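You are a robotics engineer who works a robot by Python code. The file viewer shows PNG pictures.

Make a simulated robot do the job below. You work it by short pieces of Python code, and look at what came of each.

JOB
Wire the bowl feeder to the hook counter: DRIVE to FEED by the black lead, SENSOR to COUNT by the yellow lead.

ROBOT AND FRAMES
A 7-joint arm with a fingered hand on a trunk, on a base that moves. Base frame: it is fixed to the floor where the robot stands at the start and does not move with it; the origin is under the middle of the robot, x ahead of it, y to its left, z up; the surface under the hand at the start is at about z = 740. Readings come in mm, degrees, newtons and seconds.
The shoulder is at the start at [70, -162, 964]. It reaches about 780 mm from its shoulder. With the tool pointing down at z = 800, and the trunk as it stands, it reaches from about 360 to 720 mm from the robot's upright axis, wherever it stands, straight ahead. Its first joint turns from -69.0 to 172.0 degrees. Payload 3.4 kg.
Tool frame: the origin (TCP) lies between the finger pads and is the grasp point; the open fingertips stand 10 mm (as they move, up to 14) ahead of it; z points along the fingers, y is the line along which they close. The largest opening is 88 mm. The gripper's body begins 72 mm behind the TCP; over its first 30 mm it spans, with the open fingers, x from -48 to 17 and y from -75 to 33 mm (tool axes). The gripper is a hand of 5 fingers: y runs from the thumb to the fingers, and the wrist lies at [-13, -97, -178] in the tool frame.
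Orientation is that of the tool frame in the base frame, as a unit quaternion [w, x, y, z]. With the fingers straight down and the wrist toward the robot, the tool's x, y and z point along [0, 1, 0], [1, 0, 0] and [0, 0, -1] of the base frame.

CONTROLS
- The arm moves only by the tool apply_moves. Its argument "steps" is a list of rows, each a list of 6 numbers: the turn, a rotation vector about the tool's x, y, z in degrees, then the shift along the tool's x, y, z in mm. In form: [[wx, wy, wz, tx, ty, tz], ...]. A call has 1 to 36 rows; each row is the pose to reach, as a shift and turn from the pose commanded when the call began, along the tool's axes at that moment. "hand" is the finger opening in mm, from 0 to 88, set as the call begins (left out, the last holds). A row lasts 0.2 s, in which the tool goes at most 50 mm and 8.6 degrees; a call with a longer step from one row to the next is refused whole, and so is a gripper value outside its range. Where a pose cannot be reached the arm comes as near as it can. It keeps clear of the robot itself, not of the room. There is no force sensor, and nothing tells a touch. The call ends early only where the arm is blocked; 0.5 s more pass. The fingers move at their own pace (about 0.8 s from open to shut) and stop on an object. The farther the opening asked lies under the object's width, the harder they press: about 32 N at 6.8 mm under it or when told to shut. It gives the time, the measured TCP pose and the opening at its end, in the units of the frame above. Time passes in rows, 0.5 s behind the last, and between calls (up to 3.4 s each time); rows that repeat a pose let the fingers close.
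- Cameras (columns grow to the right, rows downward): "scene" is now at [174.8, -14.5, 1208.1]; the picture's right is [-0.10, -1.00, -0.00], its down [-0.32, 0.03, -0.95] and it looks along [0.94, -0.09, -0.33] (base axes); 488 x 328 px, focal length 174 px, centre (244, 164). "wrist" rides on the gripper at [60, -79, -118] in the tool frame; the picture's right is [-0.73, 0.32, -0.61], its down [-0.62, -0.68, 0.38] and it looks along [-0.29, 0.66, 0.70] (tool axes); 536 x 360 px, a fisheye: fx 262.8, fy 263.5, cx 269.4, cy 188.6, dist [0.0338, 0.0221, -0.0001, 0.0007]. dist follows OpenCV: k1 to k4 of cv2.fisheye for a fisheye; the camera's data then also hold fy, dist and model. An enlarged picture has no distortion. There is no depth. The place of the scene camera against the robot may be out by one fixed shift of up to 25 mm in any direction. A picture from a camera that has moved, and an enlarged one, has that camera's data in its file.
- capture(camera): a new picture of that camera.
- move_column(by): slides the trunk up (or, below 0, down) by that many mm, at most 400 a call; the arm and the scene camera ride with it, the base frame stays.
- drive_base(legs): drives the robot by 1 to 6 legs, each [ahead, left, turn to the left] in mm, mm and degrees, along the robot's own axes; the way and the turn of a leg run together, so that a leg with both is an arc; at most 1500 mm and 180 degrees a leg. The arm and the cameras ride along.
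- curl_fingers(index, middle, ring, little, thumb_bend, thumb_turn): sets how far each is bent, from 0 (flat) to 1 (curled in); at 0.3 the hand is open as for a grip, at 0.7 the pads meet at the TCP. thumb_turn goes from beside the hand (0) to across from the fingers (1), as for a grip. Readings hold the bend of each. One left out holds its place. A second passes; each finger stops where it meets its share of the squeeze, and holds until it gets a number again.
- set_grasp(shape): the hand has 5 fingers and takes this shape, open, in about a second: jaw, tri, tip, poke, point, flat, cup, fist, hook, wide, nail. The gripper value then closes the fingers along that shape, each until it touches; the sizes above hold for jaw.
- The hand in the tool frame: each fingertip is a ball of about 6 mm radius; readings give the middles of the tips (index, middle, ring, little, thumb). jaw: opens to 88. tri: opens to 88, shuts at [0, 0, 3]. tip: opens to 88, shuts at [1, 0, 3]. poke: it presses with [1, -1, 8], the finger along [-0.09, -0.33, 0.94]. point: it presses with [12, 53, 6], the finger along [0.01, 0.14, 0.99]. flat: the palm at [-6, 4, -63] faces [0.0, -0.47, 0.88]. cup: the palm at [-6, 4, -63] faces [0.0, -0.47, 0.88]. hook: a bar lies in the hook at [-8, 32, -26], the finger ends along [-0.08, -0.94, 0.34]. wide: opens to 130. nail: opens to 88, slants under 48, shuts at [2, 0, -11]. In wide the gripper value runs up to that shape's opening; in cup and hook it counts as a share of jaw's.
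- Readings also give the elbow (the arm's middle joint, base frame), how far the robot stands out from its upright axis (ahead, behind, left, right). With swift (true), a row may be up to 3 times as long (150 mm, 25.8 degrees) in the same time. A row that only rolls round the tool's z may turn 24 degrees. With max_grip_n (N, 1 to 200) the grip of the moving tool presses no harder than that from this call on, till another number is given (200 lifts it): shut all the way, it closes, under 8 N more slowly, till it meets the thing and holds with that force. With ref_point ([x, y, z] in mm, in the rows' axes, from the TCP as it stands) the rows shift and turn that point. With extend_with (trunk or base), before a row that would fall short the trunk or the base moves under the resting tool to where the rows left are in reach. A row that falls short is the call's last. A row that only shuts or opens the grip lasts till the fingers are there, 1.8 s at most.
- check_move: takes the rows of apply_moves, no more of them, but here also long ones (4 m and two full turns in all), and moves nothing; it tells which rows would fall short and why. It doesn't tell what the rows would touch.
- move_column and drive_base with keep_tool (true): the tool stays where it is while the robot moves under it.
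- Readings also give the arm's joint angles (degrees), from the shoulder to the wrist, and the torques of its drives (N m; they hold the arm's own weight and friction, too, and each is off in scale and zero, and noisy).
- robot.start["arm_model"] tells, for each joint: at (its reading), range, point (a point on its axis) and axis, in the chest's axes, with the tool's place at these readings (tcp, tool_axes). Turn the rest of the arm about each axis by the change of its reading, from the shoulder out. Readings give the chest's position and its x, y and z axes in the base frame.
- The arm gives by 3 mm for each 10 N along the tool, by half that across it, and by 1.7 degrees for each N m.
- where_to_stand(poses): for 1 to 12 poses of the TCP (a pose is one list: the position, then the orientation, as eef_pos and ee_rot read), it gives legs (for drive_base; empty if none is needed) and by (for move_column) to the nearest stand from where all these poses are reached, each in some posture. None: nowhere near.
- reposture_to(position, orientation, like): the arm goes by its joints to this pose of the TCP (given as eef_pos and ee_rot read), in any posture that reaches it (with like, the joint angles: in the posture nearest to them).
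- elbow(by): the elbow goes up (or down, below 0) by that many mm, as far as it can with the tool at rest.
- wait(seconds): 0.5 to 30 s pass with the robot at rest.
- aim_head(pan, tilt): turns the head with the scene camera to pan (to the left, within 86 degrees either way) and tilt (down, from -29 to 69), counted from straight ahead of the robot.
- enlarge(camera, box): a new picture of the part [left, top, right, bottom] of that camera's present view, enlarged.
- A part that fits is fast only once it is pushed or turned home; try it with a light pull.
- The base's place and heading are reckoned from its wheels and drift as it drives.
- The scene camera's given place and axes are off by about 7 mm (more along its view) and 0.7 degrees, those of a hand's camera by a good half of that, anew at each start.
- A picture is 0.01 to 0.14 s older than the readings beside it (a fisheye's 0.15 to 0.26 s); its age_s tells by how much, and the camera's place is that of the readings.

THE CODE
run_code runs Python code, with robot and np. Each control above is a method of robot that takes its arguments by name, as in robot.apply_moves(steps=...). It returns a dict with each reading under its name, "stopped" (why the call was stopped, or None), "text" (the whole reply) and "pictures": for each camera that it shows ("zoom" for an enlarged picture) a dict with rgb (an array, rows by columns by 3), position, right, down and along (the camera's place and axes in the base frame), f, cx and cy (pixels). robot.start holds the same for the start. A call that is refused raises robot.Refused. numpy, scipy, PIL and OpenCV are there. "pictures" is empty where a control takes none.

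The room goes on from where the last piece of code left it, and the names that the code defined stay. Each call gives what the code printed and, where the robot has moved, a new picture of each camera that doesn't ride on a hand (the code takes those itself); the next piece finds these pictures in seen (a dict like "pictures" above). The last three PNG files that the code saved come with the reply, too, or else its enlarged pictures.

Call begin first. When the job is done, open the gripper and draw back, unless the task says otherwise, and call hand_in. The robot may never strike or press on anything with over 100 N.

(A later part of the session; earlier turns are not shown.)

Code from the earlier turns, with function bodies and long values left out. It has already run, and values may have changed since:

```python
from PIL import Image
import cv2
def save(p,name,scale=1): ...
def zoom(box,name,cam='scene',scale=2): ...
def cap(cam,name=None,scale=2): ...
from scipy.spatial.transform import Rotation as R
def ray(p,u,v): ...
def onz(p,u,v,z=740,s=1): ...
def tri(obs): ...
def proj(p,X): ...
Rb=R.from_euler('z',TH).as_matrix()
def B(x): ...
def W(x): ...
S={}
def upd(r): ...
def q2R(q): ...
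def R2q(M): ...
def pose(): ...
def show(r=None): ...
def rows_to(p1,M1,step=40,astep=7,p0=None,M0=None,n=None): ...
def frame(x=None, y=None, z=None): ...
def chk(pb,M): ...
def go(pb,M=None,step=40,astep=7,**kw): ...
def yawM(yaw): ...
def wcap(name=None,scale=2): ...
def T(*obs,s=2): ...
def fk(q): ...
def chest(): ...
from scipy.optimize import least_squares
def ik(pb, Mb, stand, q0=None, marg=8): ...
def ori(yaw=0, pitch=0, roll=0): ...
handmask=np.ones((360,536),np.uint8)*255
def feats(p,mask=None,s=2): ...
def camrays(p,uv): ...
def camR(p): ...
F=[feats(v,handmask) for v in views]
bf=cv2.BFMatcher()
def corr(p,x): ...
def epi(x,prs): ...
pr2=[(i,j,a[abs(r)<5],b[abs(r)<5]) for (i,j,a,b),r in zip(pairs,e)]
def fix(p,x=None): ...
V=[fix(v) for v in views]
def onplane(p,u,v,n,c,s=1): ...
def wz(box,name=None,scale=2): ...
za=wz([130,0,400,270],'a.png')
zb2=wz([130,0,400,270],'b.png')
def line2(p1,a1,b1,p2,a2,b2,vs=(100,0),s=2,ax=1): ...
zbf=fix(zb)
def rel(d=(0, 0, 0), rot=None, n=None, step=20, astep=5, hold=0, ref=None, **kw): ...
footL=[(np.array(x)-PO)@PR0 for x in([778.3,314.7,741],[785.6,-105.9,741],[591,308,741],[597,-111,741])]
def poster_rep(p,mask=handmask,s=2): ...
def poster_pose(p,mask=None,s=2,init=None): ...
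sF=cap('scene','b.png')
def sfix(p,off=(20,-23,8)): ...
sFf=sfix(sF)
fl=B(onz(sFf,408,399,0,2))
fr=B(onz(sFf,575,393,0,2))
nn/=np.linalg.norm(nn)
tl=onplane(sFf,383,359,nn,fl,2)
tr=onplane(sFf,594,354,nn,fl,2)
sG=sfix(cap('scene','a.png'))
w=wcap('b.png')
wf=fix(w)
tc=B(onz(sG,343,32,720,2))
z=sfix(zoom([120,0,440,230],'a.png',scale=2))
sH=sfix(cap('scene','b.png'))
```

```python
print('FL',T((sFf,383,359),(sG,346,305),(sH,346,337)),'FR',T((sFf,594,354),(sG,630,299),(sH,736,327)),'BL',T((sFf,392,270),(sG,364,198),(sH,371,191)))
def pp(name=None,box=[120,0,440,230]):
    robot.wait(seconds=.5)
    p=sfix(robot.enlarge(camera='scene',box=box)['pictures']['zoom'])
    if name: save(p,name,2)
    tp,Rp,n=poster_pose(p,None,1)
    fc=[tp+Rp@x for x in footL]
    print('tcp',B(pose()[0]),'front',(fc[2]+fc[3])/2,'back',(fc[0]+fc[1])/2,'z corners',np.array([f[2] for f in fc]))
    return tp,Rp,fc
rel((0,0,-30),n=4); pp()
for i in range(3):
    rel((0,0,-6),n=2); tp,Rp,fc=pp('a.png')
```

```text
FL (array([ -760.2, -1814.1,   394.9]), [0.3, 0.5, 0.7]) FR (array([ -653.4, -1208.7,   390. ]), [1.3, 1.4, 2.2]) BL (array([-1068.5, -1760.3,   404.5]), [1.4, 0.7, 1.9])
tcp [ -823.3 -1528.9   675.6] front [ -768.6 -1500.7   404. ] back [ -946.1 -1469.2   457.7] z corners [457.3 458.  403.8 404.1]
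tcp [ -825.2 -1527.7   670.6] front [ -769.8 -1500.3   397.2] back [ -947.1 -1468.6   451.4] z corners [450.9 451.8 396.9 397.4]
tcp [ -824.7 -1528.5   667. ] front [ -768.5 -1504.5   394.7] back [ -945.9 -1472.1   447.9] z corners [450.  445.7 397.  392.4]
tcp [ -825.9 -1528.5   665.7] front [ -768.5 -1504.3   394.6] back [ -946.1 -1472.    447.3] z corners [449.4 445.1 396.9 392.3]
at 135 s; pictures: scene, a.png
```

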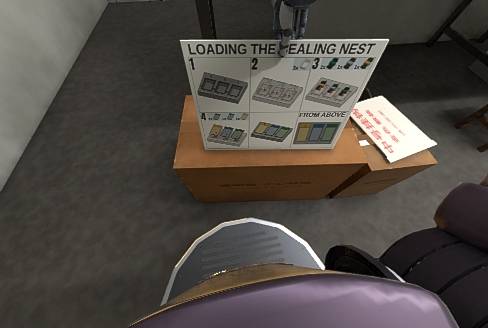

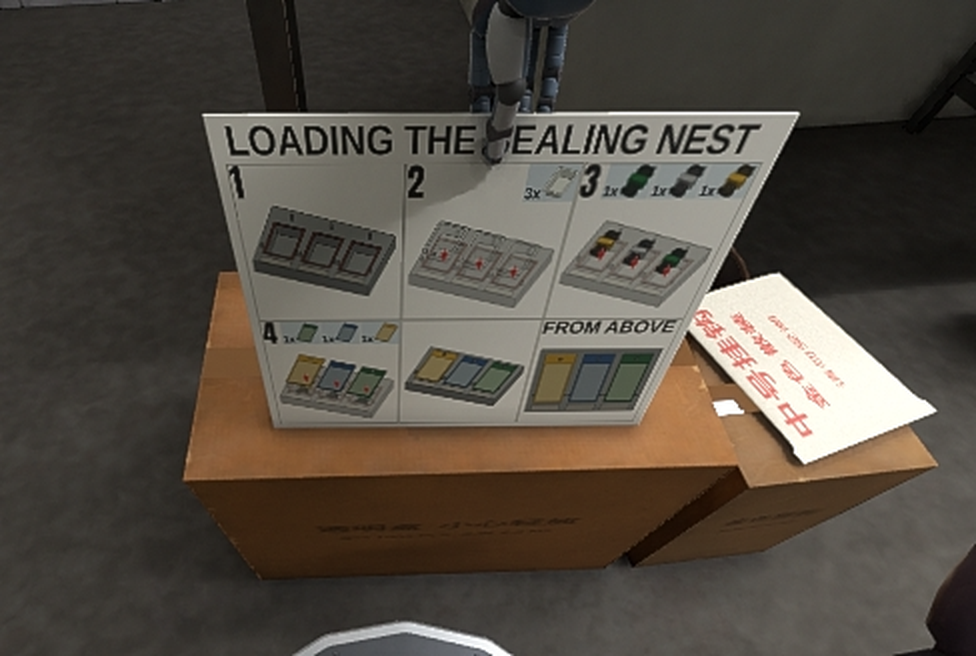

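```python
rel((0,0,5),n=1)
e=fc[3]-fc[2];e[2]=0;e/=np.linalg.norm(e);piv=(fc[2]+fc[3])/2
rel(rot=-11*e,ref=piv,n=8); tp,Rp,fc=pp()
rel(rot=-3.5*e,ref=piv,n=4); tp,Rp,fc=pp('a.png'); show()
```

```text
tcp [ -875.1 -1517.6   649.2] front [ -767.3 -1504.4   394.9] back [ -951.5 -1470.7   412. ] z corners [414.2 409.9 397.1 392.7]
tcp [ -889.4 -1514.5   640.9] front [ -766.7 -1504.5   395. ] back [ -951.2 -1468.8   400.1] z corners [402.1 398.1 397.  393. ]
t 139.2 tcp(bench) [ -889.4 -1514.5   640.9] x [-0.03 -1.    0.05] y [-0.91  0.01 -0.42] z [ 0.42 -0.06 -0.91] w 0.0 stopped None
  joints [120.6, 31.6, -118.2, 71.6, 113.0, -76.6, 34.2] elbow [ -639.5 -1376.2   836.4] robot [ -334.8 -1687.5] 151.6 chest z 708.0
at 140 s; pictures: scene, a.png
```

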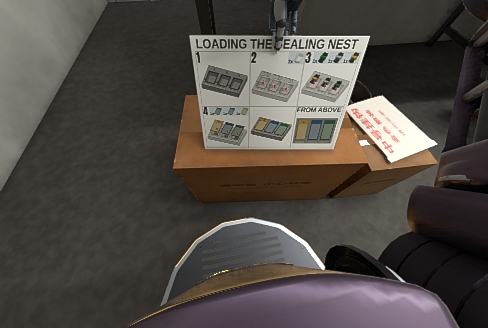

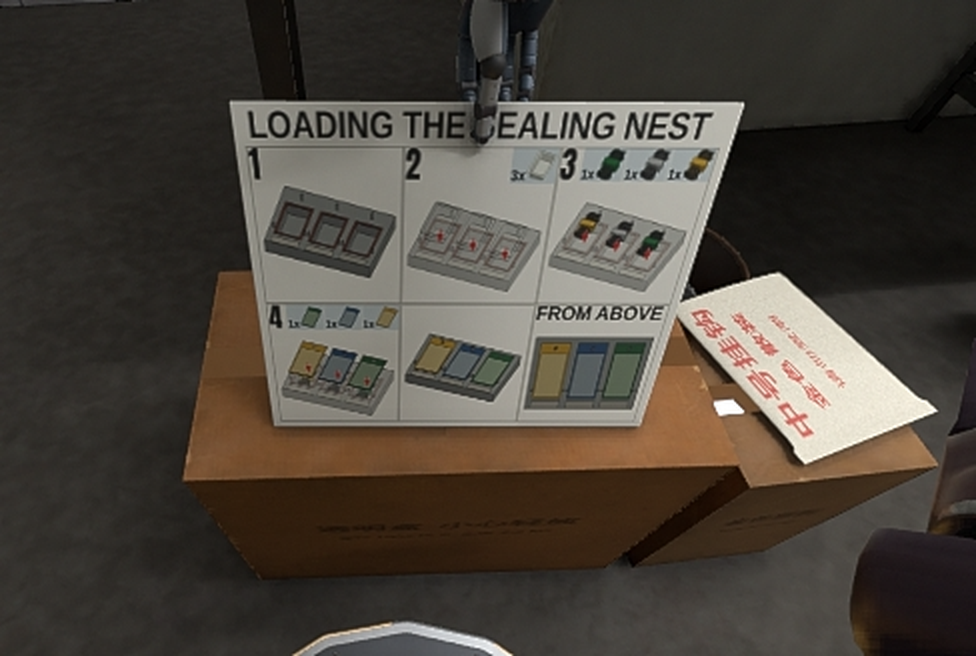

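```python
rel(rot=-0.7*e,ref=piv,n=1)
rel(hand=36); tp,Rp,fc=pp()
grip_on_box=(B(pose()[0]),pose()[1].copy(),list(S['joint angles']),tp.copy(),Rp.copy(),list(S['robot x, y, heading']),S['chest position'][2])
up=-Rb.T@pose()[1][:,2]
rel(up*50,n=4); rel((100,0,90),rot=15*e,n=6); tp,Rp,fc=pp('a.png'); show()
```

```text
tcp [ -893.2 -1514.2   639.3] front [ -765.2 -1505.8   395.2] back [ -949.7 -1469.5   393.7] z corners [395.6 391.8 397.  393.3]
tcp [ -813.  -1512.1   772.1] front [ -765.7 -1505.7   394.9] back [ -950.2 -1469.5   393.9] z corners [395.8 391.9 396.8 392.9]
t 145.8 tcp(bench) [ -813.  -1512.1   772.1] x [-0.03 -1.    0.  ] y [-0.98  0.03 -0.18] z [ 0.18 -0.01 -0.98] w 36.4 stopped None
  joints [149.9, 37.5, -127.1, 92.7, 116.0, -74.9, 43.2] elbow [ -539.7 -1353.3   923.7] robot [ -334.8 -1687.5] 151.6 chest z 709.0
at 146 s; pictures: scene, a.png
```

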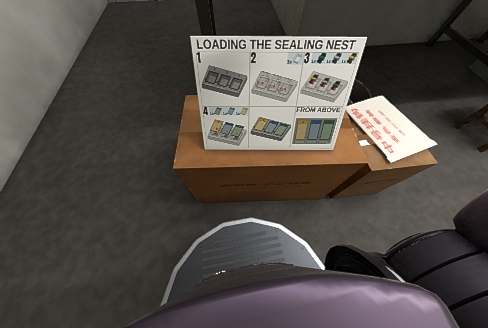

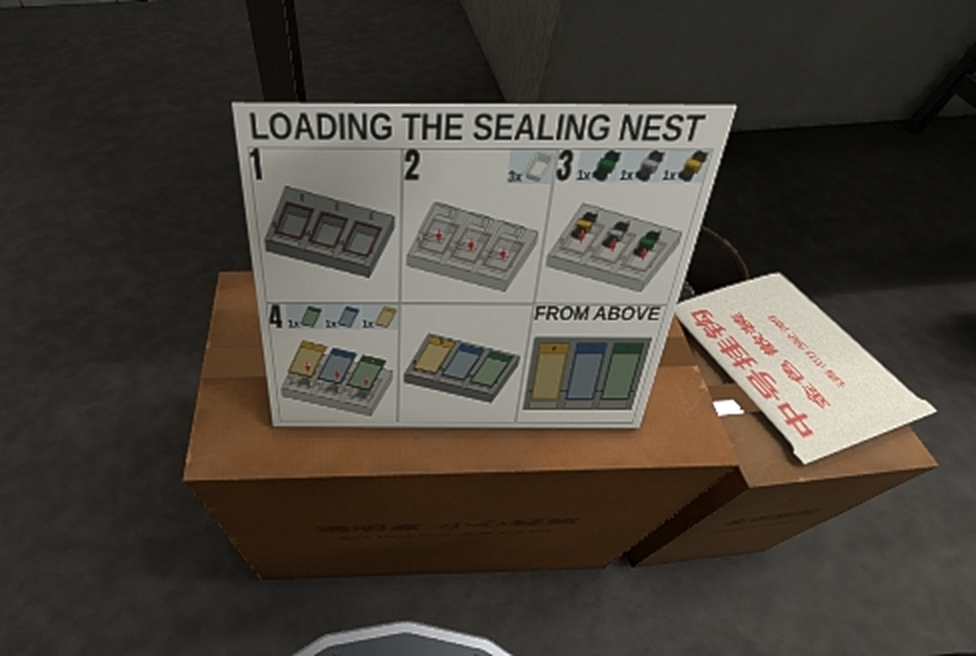

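```python
r=upd(robot.move_column(by=350))
r=upd(robot.aim_head(pan=0,tilt=35))
r=upd(robot.drive_base(legs=[[-170,0,0],[0,0,-88.5]])); show()
s_=cap('scene','a.png')
r=upd(robot.drive_base(legs=[[1000,0,0],[850,0,0],[0,0,-90]])); show()
s_=cap('scene','b.png')
```

```text
t 157.4 tcp(bench) [   23.4 -1216.5  1123.4] x [-1.    0.05  0.  ] y [ 0.05  0.98 -0.18] z [-0.01 -0.18 -0.98] w 36.6 stopped None
  joints [150.3, 37.1, -127.5, 91.9, 116.7, -75.1, 42.6] elbow [  173.8 -1494.7  1271.9] robot [ -168.1 -1691.6] 60.3 chest z 1055.1
t 170.5 tcp(bench) [ 409.5 -105.2 1123.7] x [0.15 0.99 0.  ] y [ 0.97 -0.15 -0.18] z [-0.18  0.03 -0.98] w 36.6 stopped None
  joints [150.3, 37.1, -127.5, 91.9, 116.7, -75.1, 42.6] elbow [ 116.5 -230.2 1272.6] robot [-46.  127.2] -35.6 chest z 1054.6
at 171 s; pictures: scene, a.png, b.png
```

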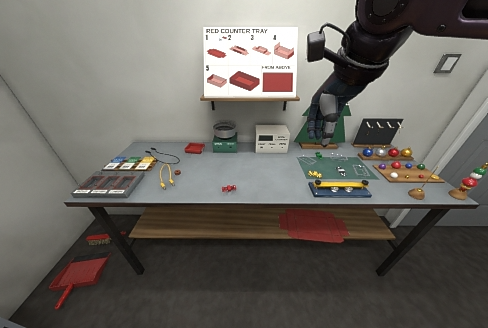

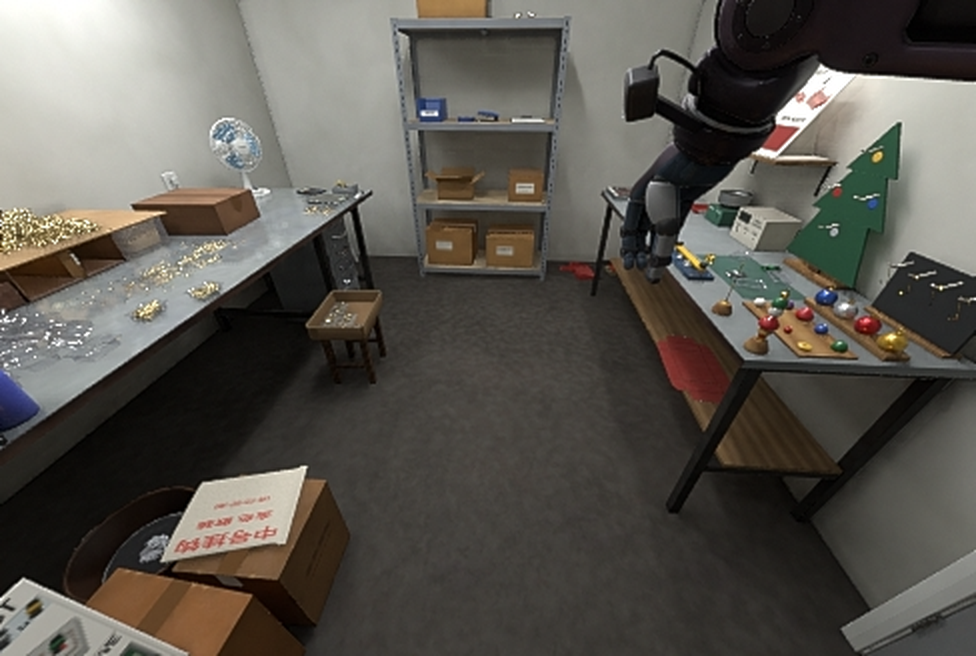

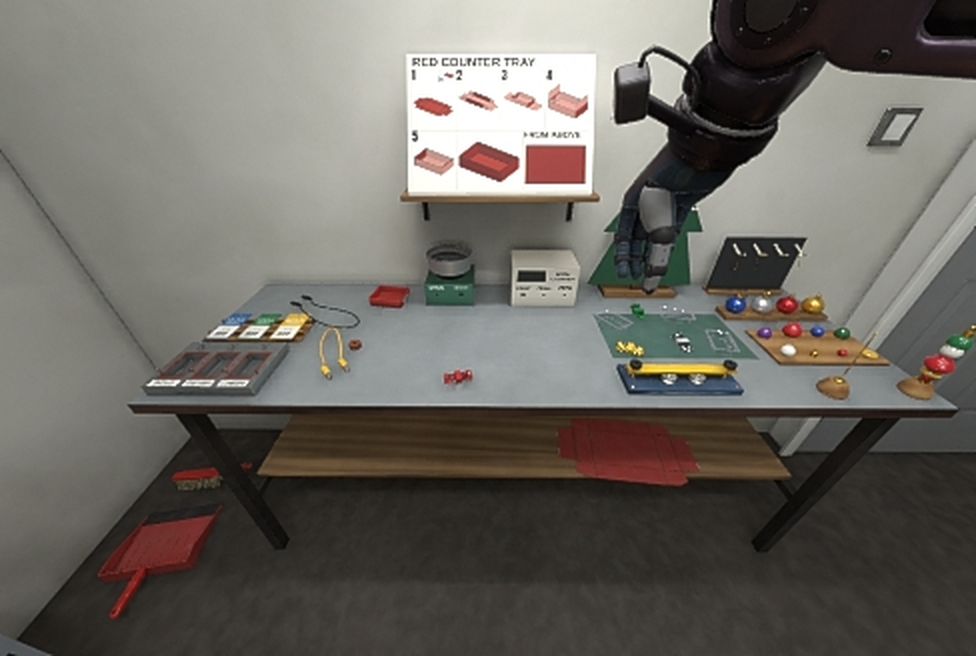

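```python
Rb0=Rb.copy()
def conv(p,Rm,t):
    q=dict(p);q['position']=Rm@np.array(p['position'])+t
    for k in('right','down','along'):q[k]=Rm@np.array(p[k])
    return q
V=[conv(v,Rb0.T,np.zeros(3)) for v in V]; za=conv(za,Rb0.T,np.zeros(3)); zb2=conv(zb2,Rb0.T,np.zeros(3)); zbf=conv(zbf,Rb0.T,np.zeros(3))
Rb=np.eye(3)
REG=[Rb0.T.copy(),np.zeros(3)]
RAW=dict(S)
def upd(r):
    for k in r:
        if k not in('pictures','text'): RAW[k]=r[k]
    S.update(RAW);Rm,t=REG
    S['eef_pos']=Rm@np.array(RAW['eef_pos'])+t;S['ee_rot']=R2q(Rm@q2R(RAW['ee_rot']))
    S['elbow']=Rm@np.array(RAW['elbow'])+t;S['chest position']=Rm@np.array(RAW['chest position'])+t
    S['chest axes']=np.array(RAW['chest axes'])@Rm.T
    xy=Rm@np.array(list(RAW['robot x, y, heading'][:2])+[0])+t
    S['robot x, y, heading']=[xy[0],xy[1],round(RAW['robot x, y, heading'][2]+np.degrees(np.arctan2(Rm[1,0],Rm[0,0])),2)]
    return r
def cap(cam,name=None,scale=2):
    p=conv(robot.capture(camera=cam)['pictures'][cam],*REG)
    if name: save(p,name,scale)
    return p
def zoom(box,name=None,cam='scene',scale=2):
    p=conv(robot.enlarge(camera=cam,box=[int(b) for b in box])['pictures']['zoom'],*REG)
    if name: save(p,name,scale)
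    return p
def bright(p,name,scale=2,g=1.0):
    a=p['rgb'].astype(float);a=255*np.clip(a/np.percentile(a,99.5),0,1)**0.75*g
    im=Image.fromarray(np.clip(a,0,255).astype(np.uint8));im.resize((int(im.width*scale),int(im.height*scale)),Image.LANCZOS).save(name)
def wz(box,name=None,scale=2):
    p=fix(zoom(box,None,'wrist'));p['tcp']=pose()
    if name: bright(p,name,scale)
    return p
def wcap(name=None,scale=2):
    upd(robot.wait(seconds=0.5))
    p=fix(cap('wrist'));p['tcp']=pose()
    if name: bright(p,name,scale)
    return p
upd({})
# wall poster as a landmark
sel=pts_all=None
LP=[]
for i,j,a,b in pr2:
    for da,db in zip(a@camR(V[i]).T,b@camR(V[j]).T):
        if da@db>np.cos(np.radians(12)): continue
        oi,oj=V[i]['position'],V[j]['position']
        l=np.linalg.lstsq(np.c_[da,-db],oj-oi,rcond=None)[0];X1=oi+l[0]*da;X2=oj+l[1]*db
        if np.linalg.norm(X1-X2)<2: LP.append((X1+X2)/2)
LP=np.array(LP);sel=LP[(LP[:,2]>1085)&(LP[:,0]>780)&(LP[:,0]<960)&(LP[:,1]>-120)&(LP[:,1]<320)]
for it in range(4):
    c=sel.mean(0);n=np.linalg.svd(sel-c,full_matrices=False)[2][2];d=(sel-c)@n;sel=sel[abs(d)<2.2*d.std()]
n*=np.sign(-n[0]);UN,UC=n,c
with np.printoptions(precision=3):print(len(sel),c,n,d.std())
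upP=[];upD=[]
for v,(kp,de) in list(zip(V,F))+[(za,feats(za,None,1)),(zb2,feats(zb2,None,1))]:
    d=camrays(v,kp)@camR(v).T;o=v['position'];X=o+d*(((UC-o)@UN)/(d@UN))[:,None]
    ok=(X[:,2]>1080)&(X[:,2]<1330)&(X[:,1]>-105)&(X[:,1]<300)
    upP.append(X[ok]);upD.append(de[ok])
def register(p,mask=None,s=1,apply=True):
    kp,de=feats(p,mask,s);O=[];I=[]
    for P_,D_ in zip(upP,upD):
        if len(P_)<3: continue
        for a,b in bf.knnMatch(de,D_,k=2):
            if a.distance<.75*b.distance:O.append(P_[a.trainIdx]);I.append(kp[a.queryIdx])
    O=np.array(O);d=camrays(p,I);xy=d[:,:2]/d[:,2:]
    H,m=cv2.findHomography(O[:,1:].copy(),xy,cv2.RANSAC,.012,maxIters=20000);inl=m[:,0]>0
    D=d[inl]@camR(p).T;o=p['position'];c0=np.array([800,100,0.])
    def tf(x):
        Rm=R.from_euler('z',x[0],degrees=True).as_matrix();return Rm,c0-Rm@c0+[x[1],x[2],0]
    def f(x):
        Rm,t=tf(x);X=O[inl]-(Rm@o+t+[0,0,x[3]]);X/=np.linalg.norm(X,axis=1)[:,None];return ((X-D@Rm.T)*263).ravel()
    s_=least_squares(f,np.zeros(4),loss='soft_l1',f_scale=.5)
    print('reg inl',inl.sum(),'x',s_.x.round(2),'res',np.median(abs(s_.fun)).round(2))
    if apply:
        Rm,t=tf(s_.x);REG[0],REG[1]=Rm@REG[0],Rm@REG[1]+t;upd({})
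p=sfix(zoom([190,15,310,110],'a.png'));register(p);show()
```

```text
580 [ 865.086    1.209 1191.418] [-0.869 -0.014  0.494] 1.9049274241350254
reg inl 234 x [   9.8 -179.6  133.7    7.8] res 0.12
t 170.5 tcp(bench) [ 270.7  -35.3 1123.7] x [-0.02  1.    0.  ] y [ 0.98  0.02 -0.18] z [-0.18 -0.   -0.98] w 36.6 stopped None
  joints [150.3, 37.1, -127.5, 91.9, 116.7, -75.1, 42.6] elbow [   3.5 -208.6 1272.6] robot [-217.7  115.7] 1.25 chest z 1054.6
at 171 s; pictures: a.png
```

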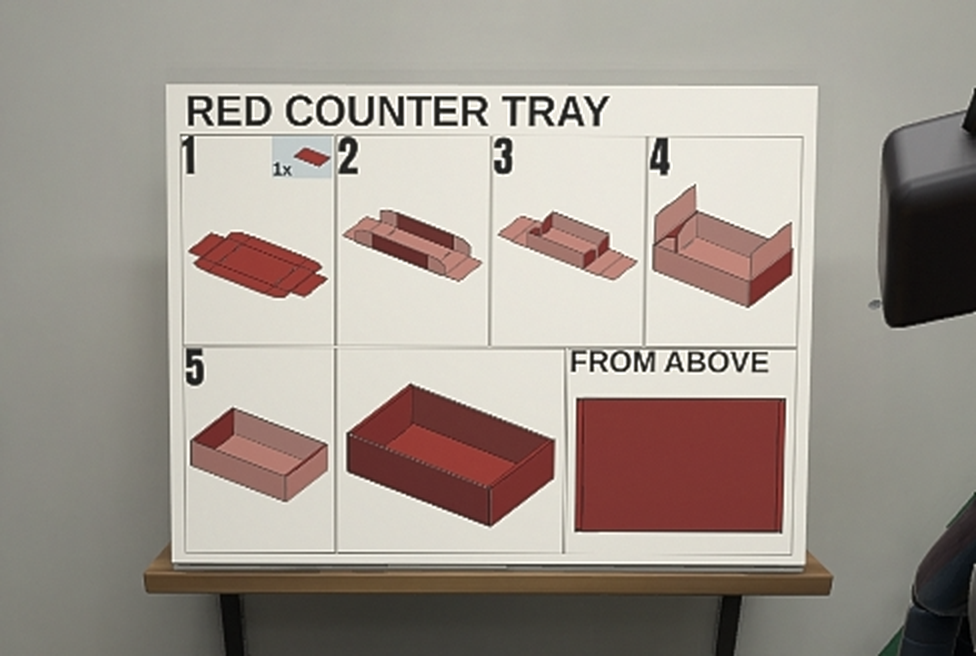

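```python
def drive_to(u,v,h,**kw):
    x,y,hh=S['robot x, y, heading'];a=np.radians(hh);d=np.array([u-x,v-y])
    leg=[float(d@[np.cos(a),np.sin(a)]),float(d@[-np.sin(a),np.cos(a)]),0.]
    legs=[leg] if np.linalg.norm(d)>3 else []
    if abs(h-hh)>1.5: legs.append([0,0,float(h-hh)])
    r=upd(robot.drive_base(legs=legs,**kw))
    if r['stopped']:print('STOPPED',r['stopped'])
    return r
drive_to(130,270,1); show()
go([600,100,1100],ori(0,0)); w=wcap(); register(w,handmask,2); show()
# look at feeder front
def lookM(yaw,pitch,roll=0): return ori(yaw,pitch,roll)
M=ori(-15,25)
cd=M@np.array([-.29,.66,.70]);print(cd)
for tgt in ([853,225,780],[853,-50,780]):
    camp=np.array(tgt)-cd*230;tcp=camp-M@np.array([60,-79,-118.]);print(camp,tcp,ik(tcp,M,(130,270,0,1054))[:2])
```

```text
t 173.0 tcp(bench) [ 618.6  115.2 1123.7] x [-0.02  1.    0.  ] y [ 0.98  0.02 -0.18] z [-0.18 -0.   -0.98] w 36.6 stopped None
  joints [150.4, 37.2, -127.5, 92.0, 116.7, -75.1, 42.5] elbow [ 353.4  -53.2 1275. ] robot [129.3 267.3] 1.25 chest z 1055.5
reg inl 643 x [-0.5  5.3 -4.4  0.2] res 0.22
t 174.4 tcp(bench) [ 607.5   99.2 1099.2] x [0.01 1.   0.  ] y [ 1.   -0.01  0.  ] z [ 0.  0. -1.] w 36.6 stopped None
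  joints [154.5, 46.8, -128.2, 110.2, 102.0, -68.6, 55.8] elbow [ 328.7  -94.1 1253.4] robot [136.  268.4] 0.79 chest z 1055.7999999999997
[ 0.8 -0.5 -0.4]
[671.7 342.6 861.8] [773.4 253.3 788.2] (array([  84.8,   12.4, -112.4,   81. ,   22.7,  -74.8,  109.6]), np.float64(0.017984817934572246))
[671.7  67.6 861.8] [773.4 -21.7 788.2] (array([ 52.5,  50.1, -62. ,  88.3,  10.9, -52. ,  70.1]), np.float64(0.0033199422709778437))
at 174 s; pictures: scene
```

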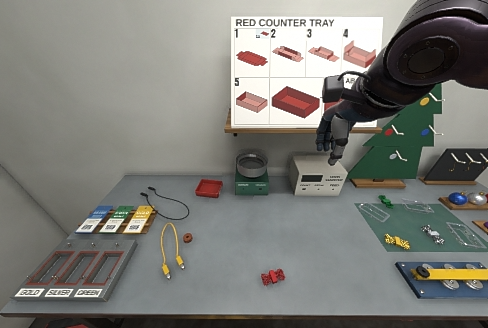

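```python
def wlook(X,half=45,name=None,scale=2):
    p=fix(cap('wrist'));uv=proj(p,X)
    l=int(np.clip(uv[0]-half,0,536-2*half));t=int(np.clip(uv[1]-half,0,360-2*half))
    return wz([l,t,l+2*half,t+2*half],name,scale)
go([680,165,900],ori(0,25)); go([735,165,812],ori(0,25)); show(); upd(robot.wait(seconds=.5))
fA=wlook([853,225,790],85,'a.png'); fA1=wlook([853,260,778],45,'b.png',1.5); fA2=wlook([853,190,778],45,'c.png',1.5)
```

```text
t 177.4 tcp(bench) [732.8 163.9 813.4] x [-0.  1. -0.] y [0.91 0.   0.42] z [ 0.42 -0.   -0.91] w 36.6 stopped None
  joints [95.3, 37.0, -123.5, 107.7, 12.3, -61.5, 110.7] elbow [ 474.6  -50.7 1068.2] robot [136.  268.3] 0.79 chest z 1059.1999999999998
at 178 s; pictures: scene, a.png, b.png, c.png
```

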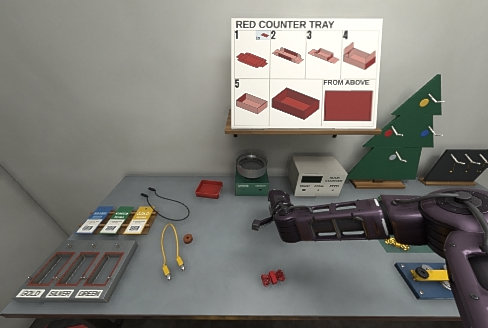

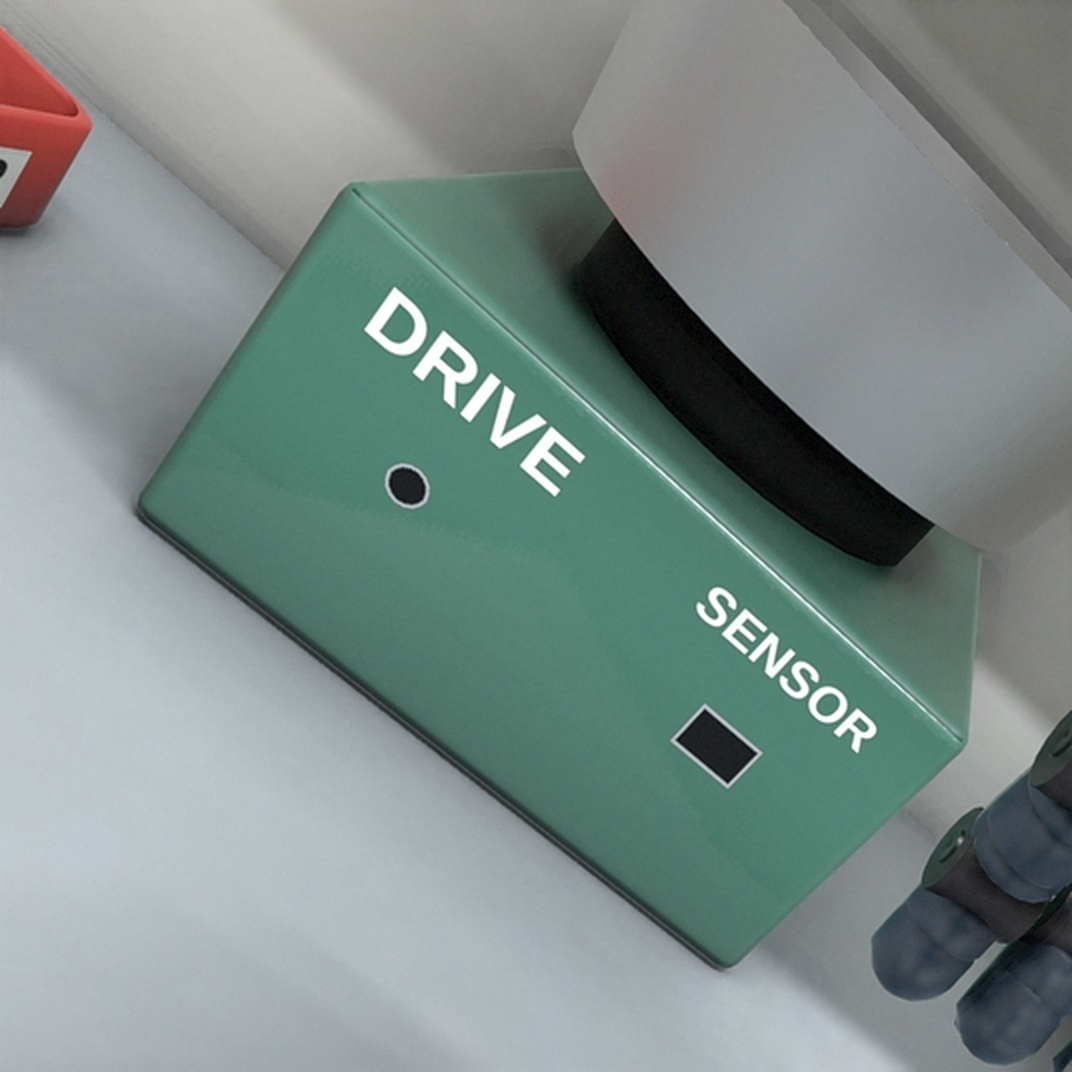

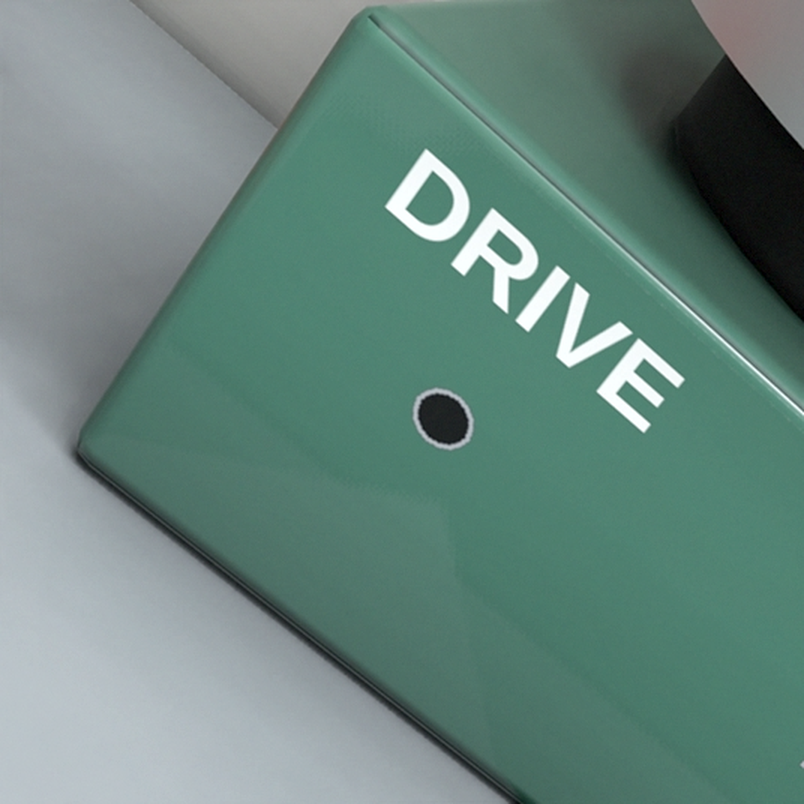

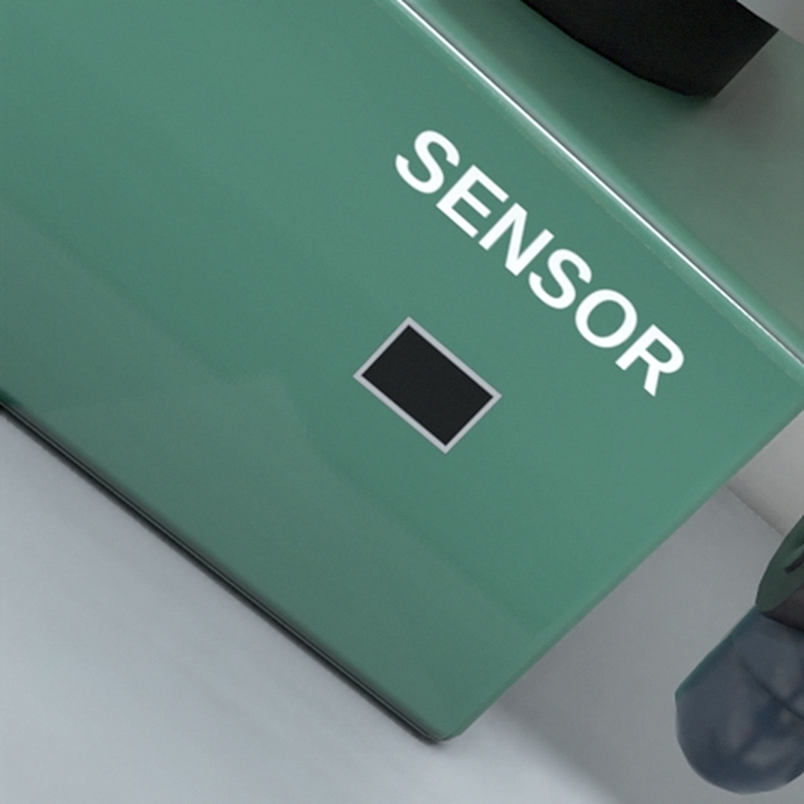

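```python
go([745,40,830],ori(15,20)); show(); upd(robot.wait(seconds=.5))
fB=wlook([853,225,800],85,'a.png'); cB=wlook([853,-30,790],85,None); wB=wcap()
go([745,-110,815],ori(0,25)); show(); upd(robot.wait(seconds=.5))
cA=wlook([853,-45,795],105,'b.png'); wA=wcap()
bright(cB,'c.png',2)
```

```text
t 179.2 tcp(bench) [746.4  39.8 828.4] x [-0.26  0.97  0.  ] y [0.91 0.24 0.35] z [ 0.33  0.09 -0.94] w 36.6 stopped None
  joints [102.6, 56.6, -127.2, 97.3, 25.1, -21.0, 80.6] elbow [ 401.7 -132.1 1080.7] robot [136.  268.4] 0.79 chest z 1057.0999999999997
t 181.5 tcp(bench) [ 744.7 -110.2  818.8] x [-0.  1.  0.] y [0.91 0.   0.42] z [ 0.42  0.   -0.91] w 36.6 stopped None
  joints [92.1, 69.3, -117.1, 86.9, 17.0, -16.1, 83.1] elbow [ 348.1 -164.8 1049.3] robot [136.  268.4] 0.79 chest z 1057.1999999999998
at 183 s; pictures: scene, a.png, b.png, c.png
```

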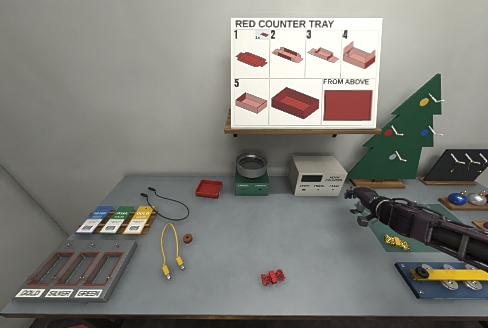

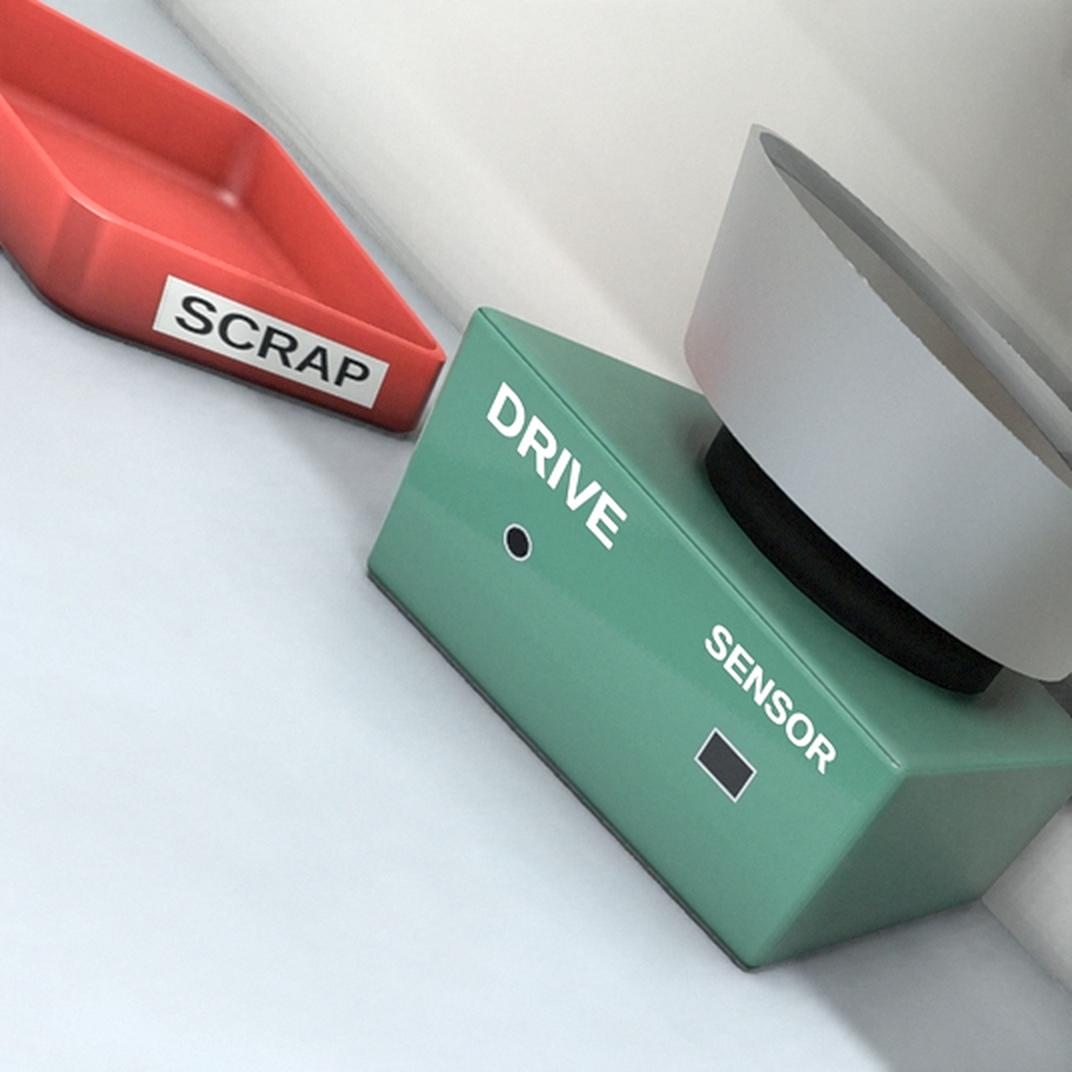

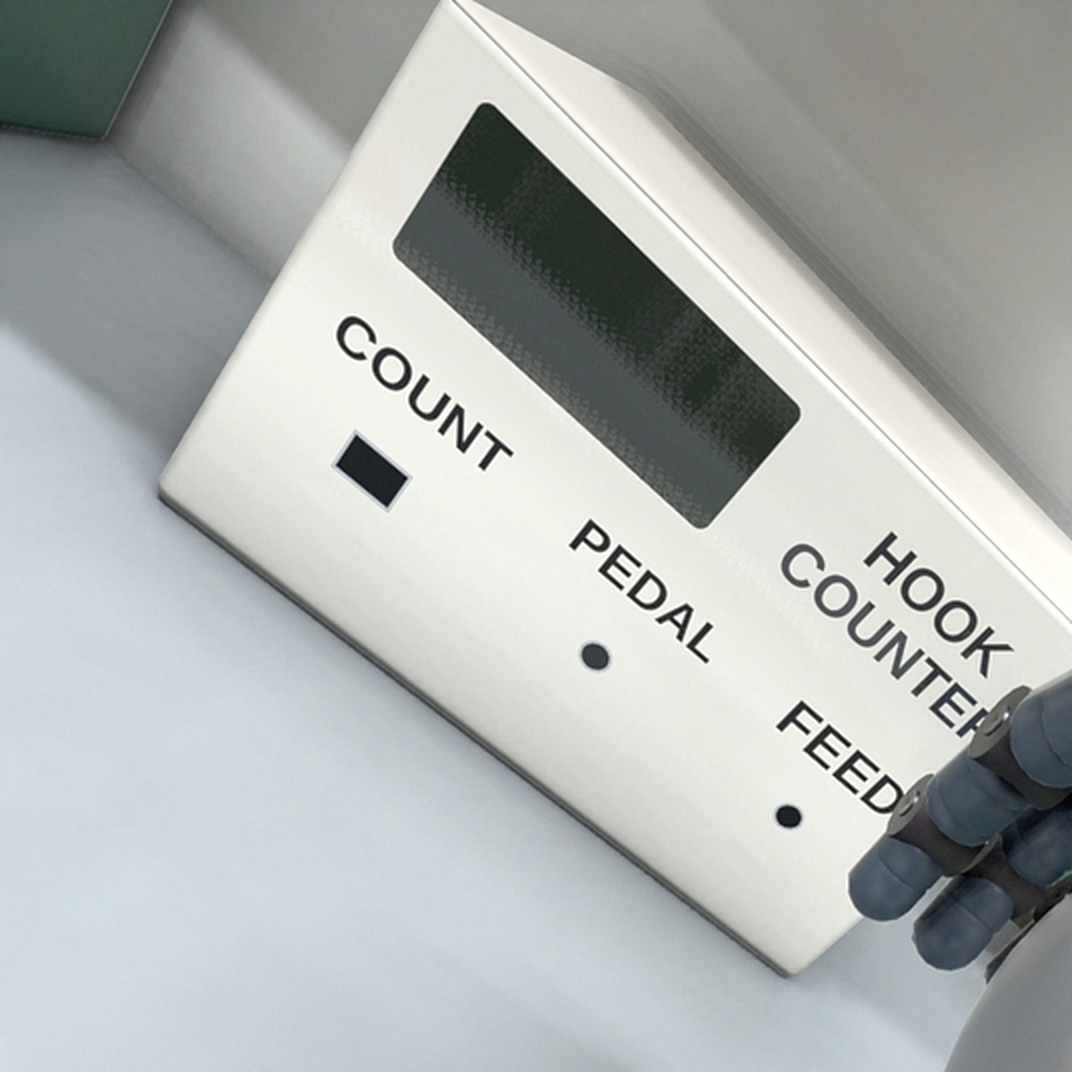

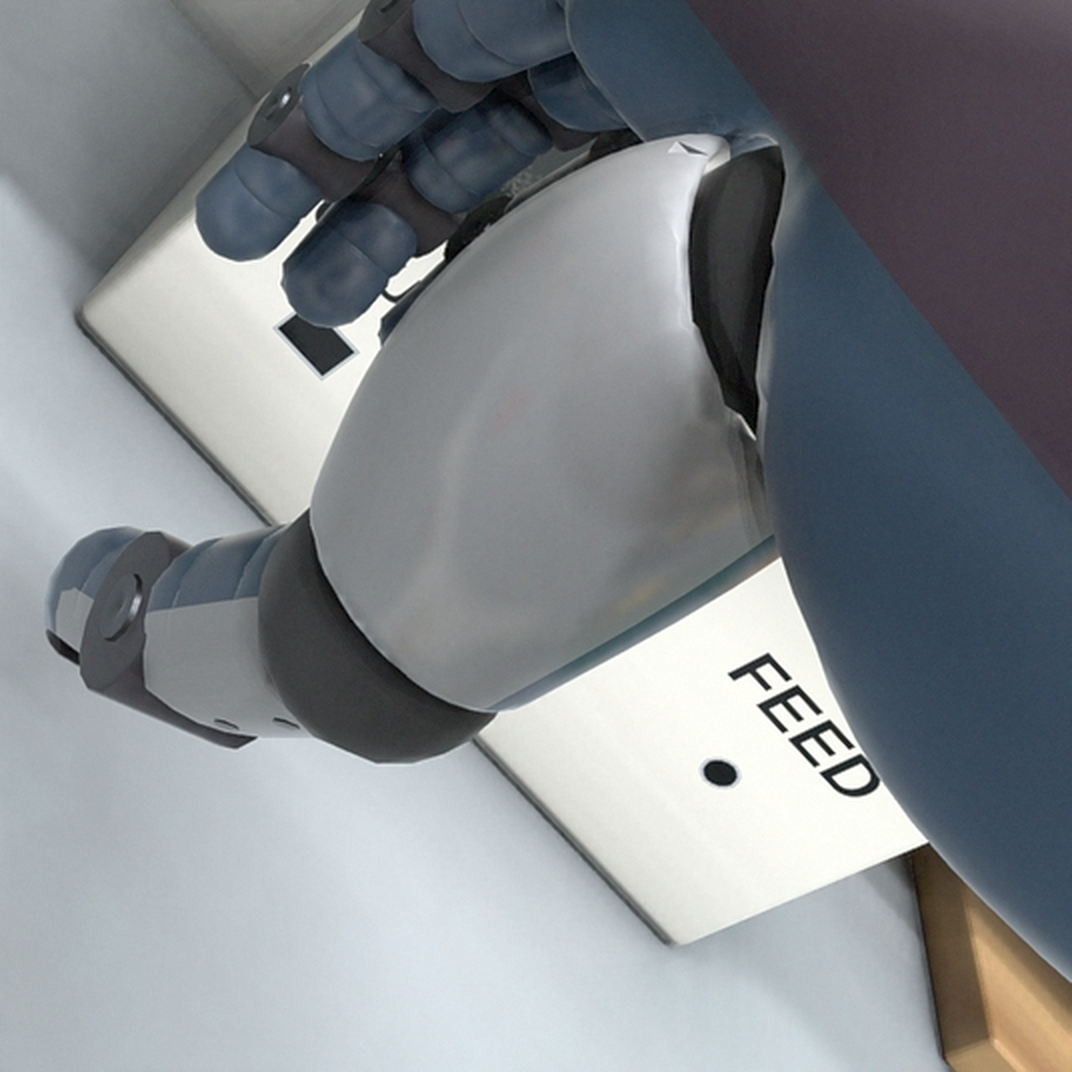

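```python
print('DRIVE',T((fA,407,486),(fB,517,542)))
print('SENSOR',T((fA,716,746),(fB,725,765)))
print('COUNT',T((cA,371,471),(cB,317,343)))
print('FEED',T((cA,789,817),(cB,720,773)))
print('feeder top FL',T((fA,354,186),(fB,483,309)),'FR',T((fA,966,742),(fB,903,767)))
print('feeder bot FL',T((fA,139,510),(fB,369,572)),'FR',T((fA,727,968),(fB,752,968)))
print('counter bot FL',T((cA,160,494),(cB,78,318)),'FR',T((cA,792,976),(cB,675,945)))
print('D corner',T((fA,394,289),(fB,503,383)),'R end',T((fA,859,753),(fB,826,774)))
print('F of FEED',T((cA,778,733),(cB,729,675)))
X0=np.array([1.,0,0]);c=np.array([858.,0,0])
print([onplane(fA,u,v,X0,c,2) for u,v in[(705,709),(757,753),(727,782),(676,740)]])
print([onplane(fA,u,v,X0,c,2) for u,v in[(392,473),(423,499),(418,472),(397,500)]])
print('counter top FL',onplane(cA,452,0,X0,c,2))
for u,v in[(573,133),(1000,552),(800,10),(1072,285)]: print(ray(fA,u/2,v/2))
print('bowl',onplane(fB,757,124,X0,np.array([900,0,0]),2),onplane(fB,685,350,X0,np.array([900,0,0]),2))
```

```text
DRIVE (array([855.5, 262.4, 778.6]), [0.7, 0.7])
SENSOR (array([855.1, 192. , 779.5]), [0.7, 0.7])
COUNT (array([852.1,  12.3, 781.3]), [0.3, 0.3])
FEED (array([ 854.6, -107.2,  780.8]), [0.4, 0.4])
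feeder top FL (array([859.1, 296.5, 811.5]), [0.8, 0.8]) FR (array([856.1, 158.6, 813.7]), [0.7, 0.7])
feeder bot FL (array([859.3, 295.9, 738.3]), [0.7, 0.7]) FR (array([857.8, 157.9, 741.6]), [0.2, 0.2])
counter bot FL (array([856.1,  45. , 741.3]), [0.4, 0.4]) FR (array([ 856.7, -140.7,  742.9]), [0.3, 0.3])
D corner (array([856. , 282.3, 804.1]), [0.8, 0.8]) R end (array([855.6, 171.6, 797.8]), [0.6, 0.6])
F of FEED (array([856.8, -90.7, 795.6]), [0.7, 0.7])
[array([858. , 198.1, 783.3]), array([858. , 185.2, 783.4]), array([858. , 185.3, 774.6]), array([858. , 198. , 774.3])]
[array([858. , 266.1, 778.2]), array([858. , 259.5, 778.3]), array([858. , 262.9, 781.7]), array([858. , 262.8, 774.8])]
counter top FL [858.   46.5 862.2]
(array([611.5, 223.9, 891.9]), array([ 1. ,  0.2, -0.2]))
(array([611.5, 223.9, 891.9]), array([ 1. , -0.2, -0.2]))
(array([611.5, 223.9, 891.9]), array([ 1. ,  0.1, -0. ]))
(array([611.5, 223.9, 891.9]), array([ 1. , -0.1, -0. ]))
bowl [900.  293.7 876.4] [900.  283.3 826.5]
at 183 s; pictures: none, as the robot has not moved
```

```python
SOCK={'DRIVE':np.array([855.5,262.4,778.6]),'SENSOR':np.array([855.1,192,779.5]),'COUNT':np.array([854,12.3,781]),'FEED':np.array([854.6,-107.2,780.8])}
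go([620,60,960],ori(0,10))
drive_to(136,600,1); show()
go([520,420,860],ori(0,0)); show(); w1_=wcap('a.png')
yA=wlook([535,470,748],55,'b.png')
sc=sfix(cap('scene'))
print(proj(sc,[850,700,745]))
```

```text
t 187.6 tcp(bench) [619.9 385.6 957.6] x [ 0.01  1.   -0.  ] y [ 0.98 -0.    0.18] z [ 0.18 -0.01 -0.98] w 36.6 stopped None
  joints [122.3, 67.9, -113.9, 130.4, 58.8, -67.3, 71.1] elbow [ 339.5  161.9 1120.3] robot [136.7 603.5] 0.79 chest z 1056.9999999999998
t 188.5 tcp(bench) [548.9 411.9 884.7] x [-0.  1. -0.] y [1.   0.   0.05] z [ 0.05 -0.   -1.  ] w 36.6 stopped None
  joints [113.8, 68.7, -116.6, 144.1, 51.1, -72.8, 83.5] elbow [ 344.4  162.3 1098.7] robot [136.8 603.7] 0.79 chest z 1056.9999999999998
[216.4 194.9]
at 189 s; pictures: scene, a.png, b.png
```

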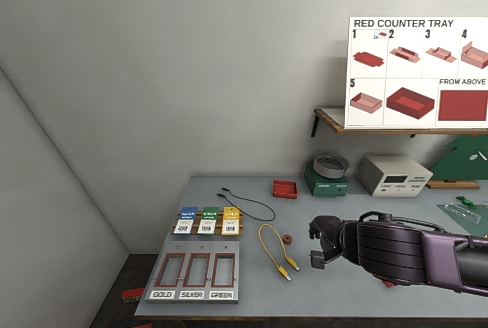

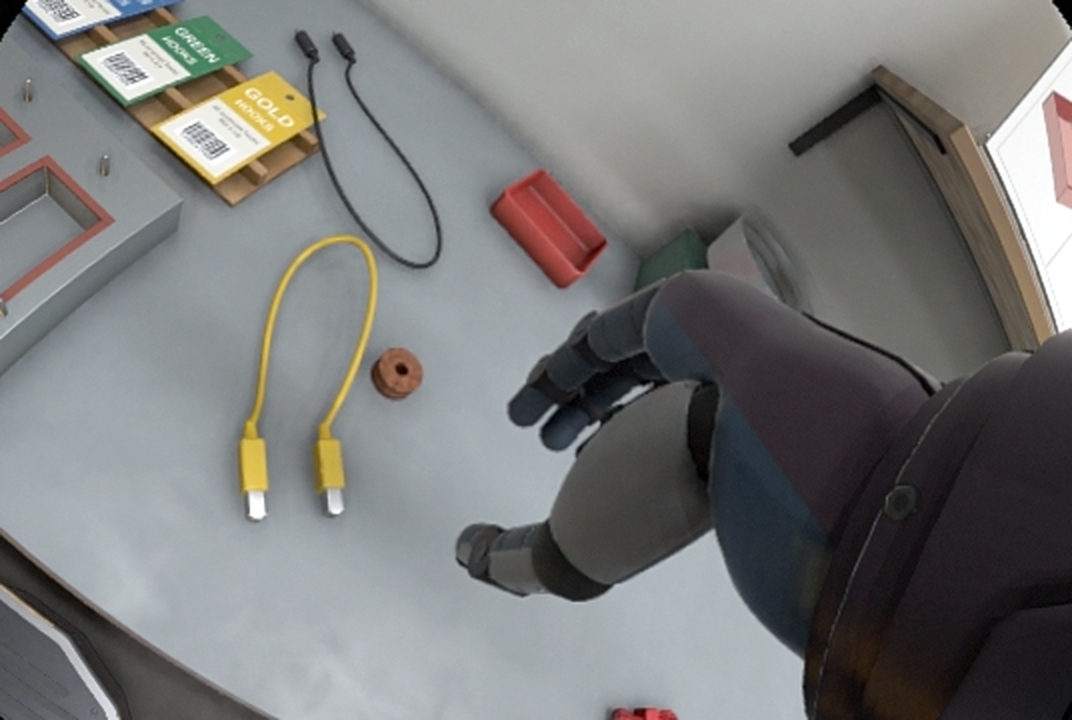

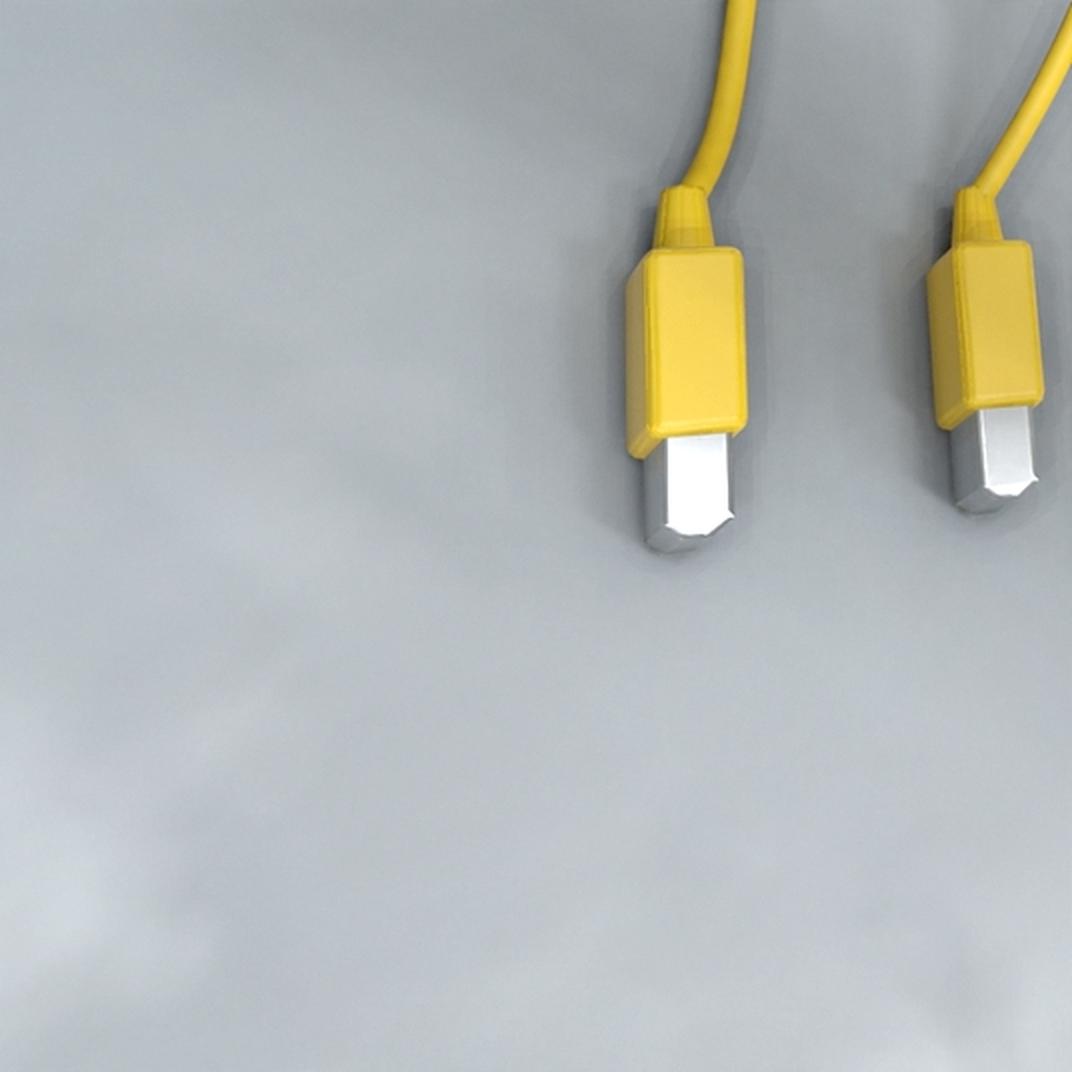

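```python
def go(pb,M=None,step=40,astep=7,**kw):
    if M is None: M=pose()[1]
    rows=rows_to(np.array(pb,float),M,step,astep)
    if len(rows)>36: raise Exception('too long')
    r=upd(robot.apply_moves(steps=rows,**kw)); 
    if r['stopped']: print('STOPPED',r['stopped'])
    p,Mm=pose();e=np.linalg.norm(p-pb);a=np.linalg.norm(R.from_matrix(M.T@Mm).as_rotvec(degrees=True))
    if e>5 or a>2: print('!! SHORT',round(e,1),round(a,1),S['joint angles'])
    return r
go([620,420,900],ori(0,10))
drive_to(0,600,1); show()
go([575,425,800],ori(5,25)); show(); upd(robot.wait(seconds=.5))
yB=wlook([550,462,748],50,'a.png')
go([590,360,810],ori(30,15)); show(); upd(robot.wait(seconds=.5))
yC=wlook([550,462,748],50,'b.png')
```

```text
t 191.6 tcp(bench) [482.  417.6 901. ] x [ 0.  1. -0.] y [ 0.99 -0.    0.17] z [ 0.17 -0.   -0.99] w 36.6 stopped None
  joints [111.5, 61.9, -115.1, 133.0, 45.5, -67.6, 84.2] elbow [ 239.6  175.5 1107.8] robot [  1.8 594.9] 1.29 chest z 1058.0999999999997
t 193.1 tcp(bench) [574.7 424.7 799.4] x [-0.08  1.   -0.  ] y [0.9  0.08 0.42] z [ 0.42  0.03 -0.91] w 36.6 stopped None
  joints [88.2, 53.8, -115.8, 112.7, 4.8, -51.7, 100.2] elbow [ 281.   203.9 1034.4] robot [  1.6 594.8] 1.29 chest z 1053.5999999999997
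t 195.2 tcp(bench) [590.  359.5 808.4] x [-0.51  0.86 -0.  ] y [0.83 0.49 0.26] z [ 0.23  0.13 -0.96] w 36.6 stopped None
  joints [113.2, 51.3, -147.8, 91.2, 31.4, 2.3, 74.0] elbow [ 276.2  207.2 1110.1] robot [  1.6 594.8] 1.29 chest z 1053.5999999999997
at 196 s; pictures: scene, a.png, b.png
```

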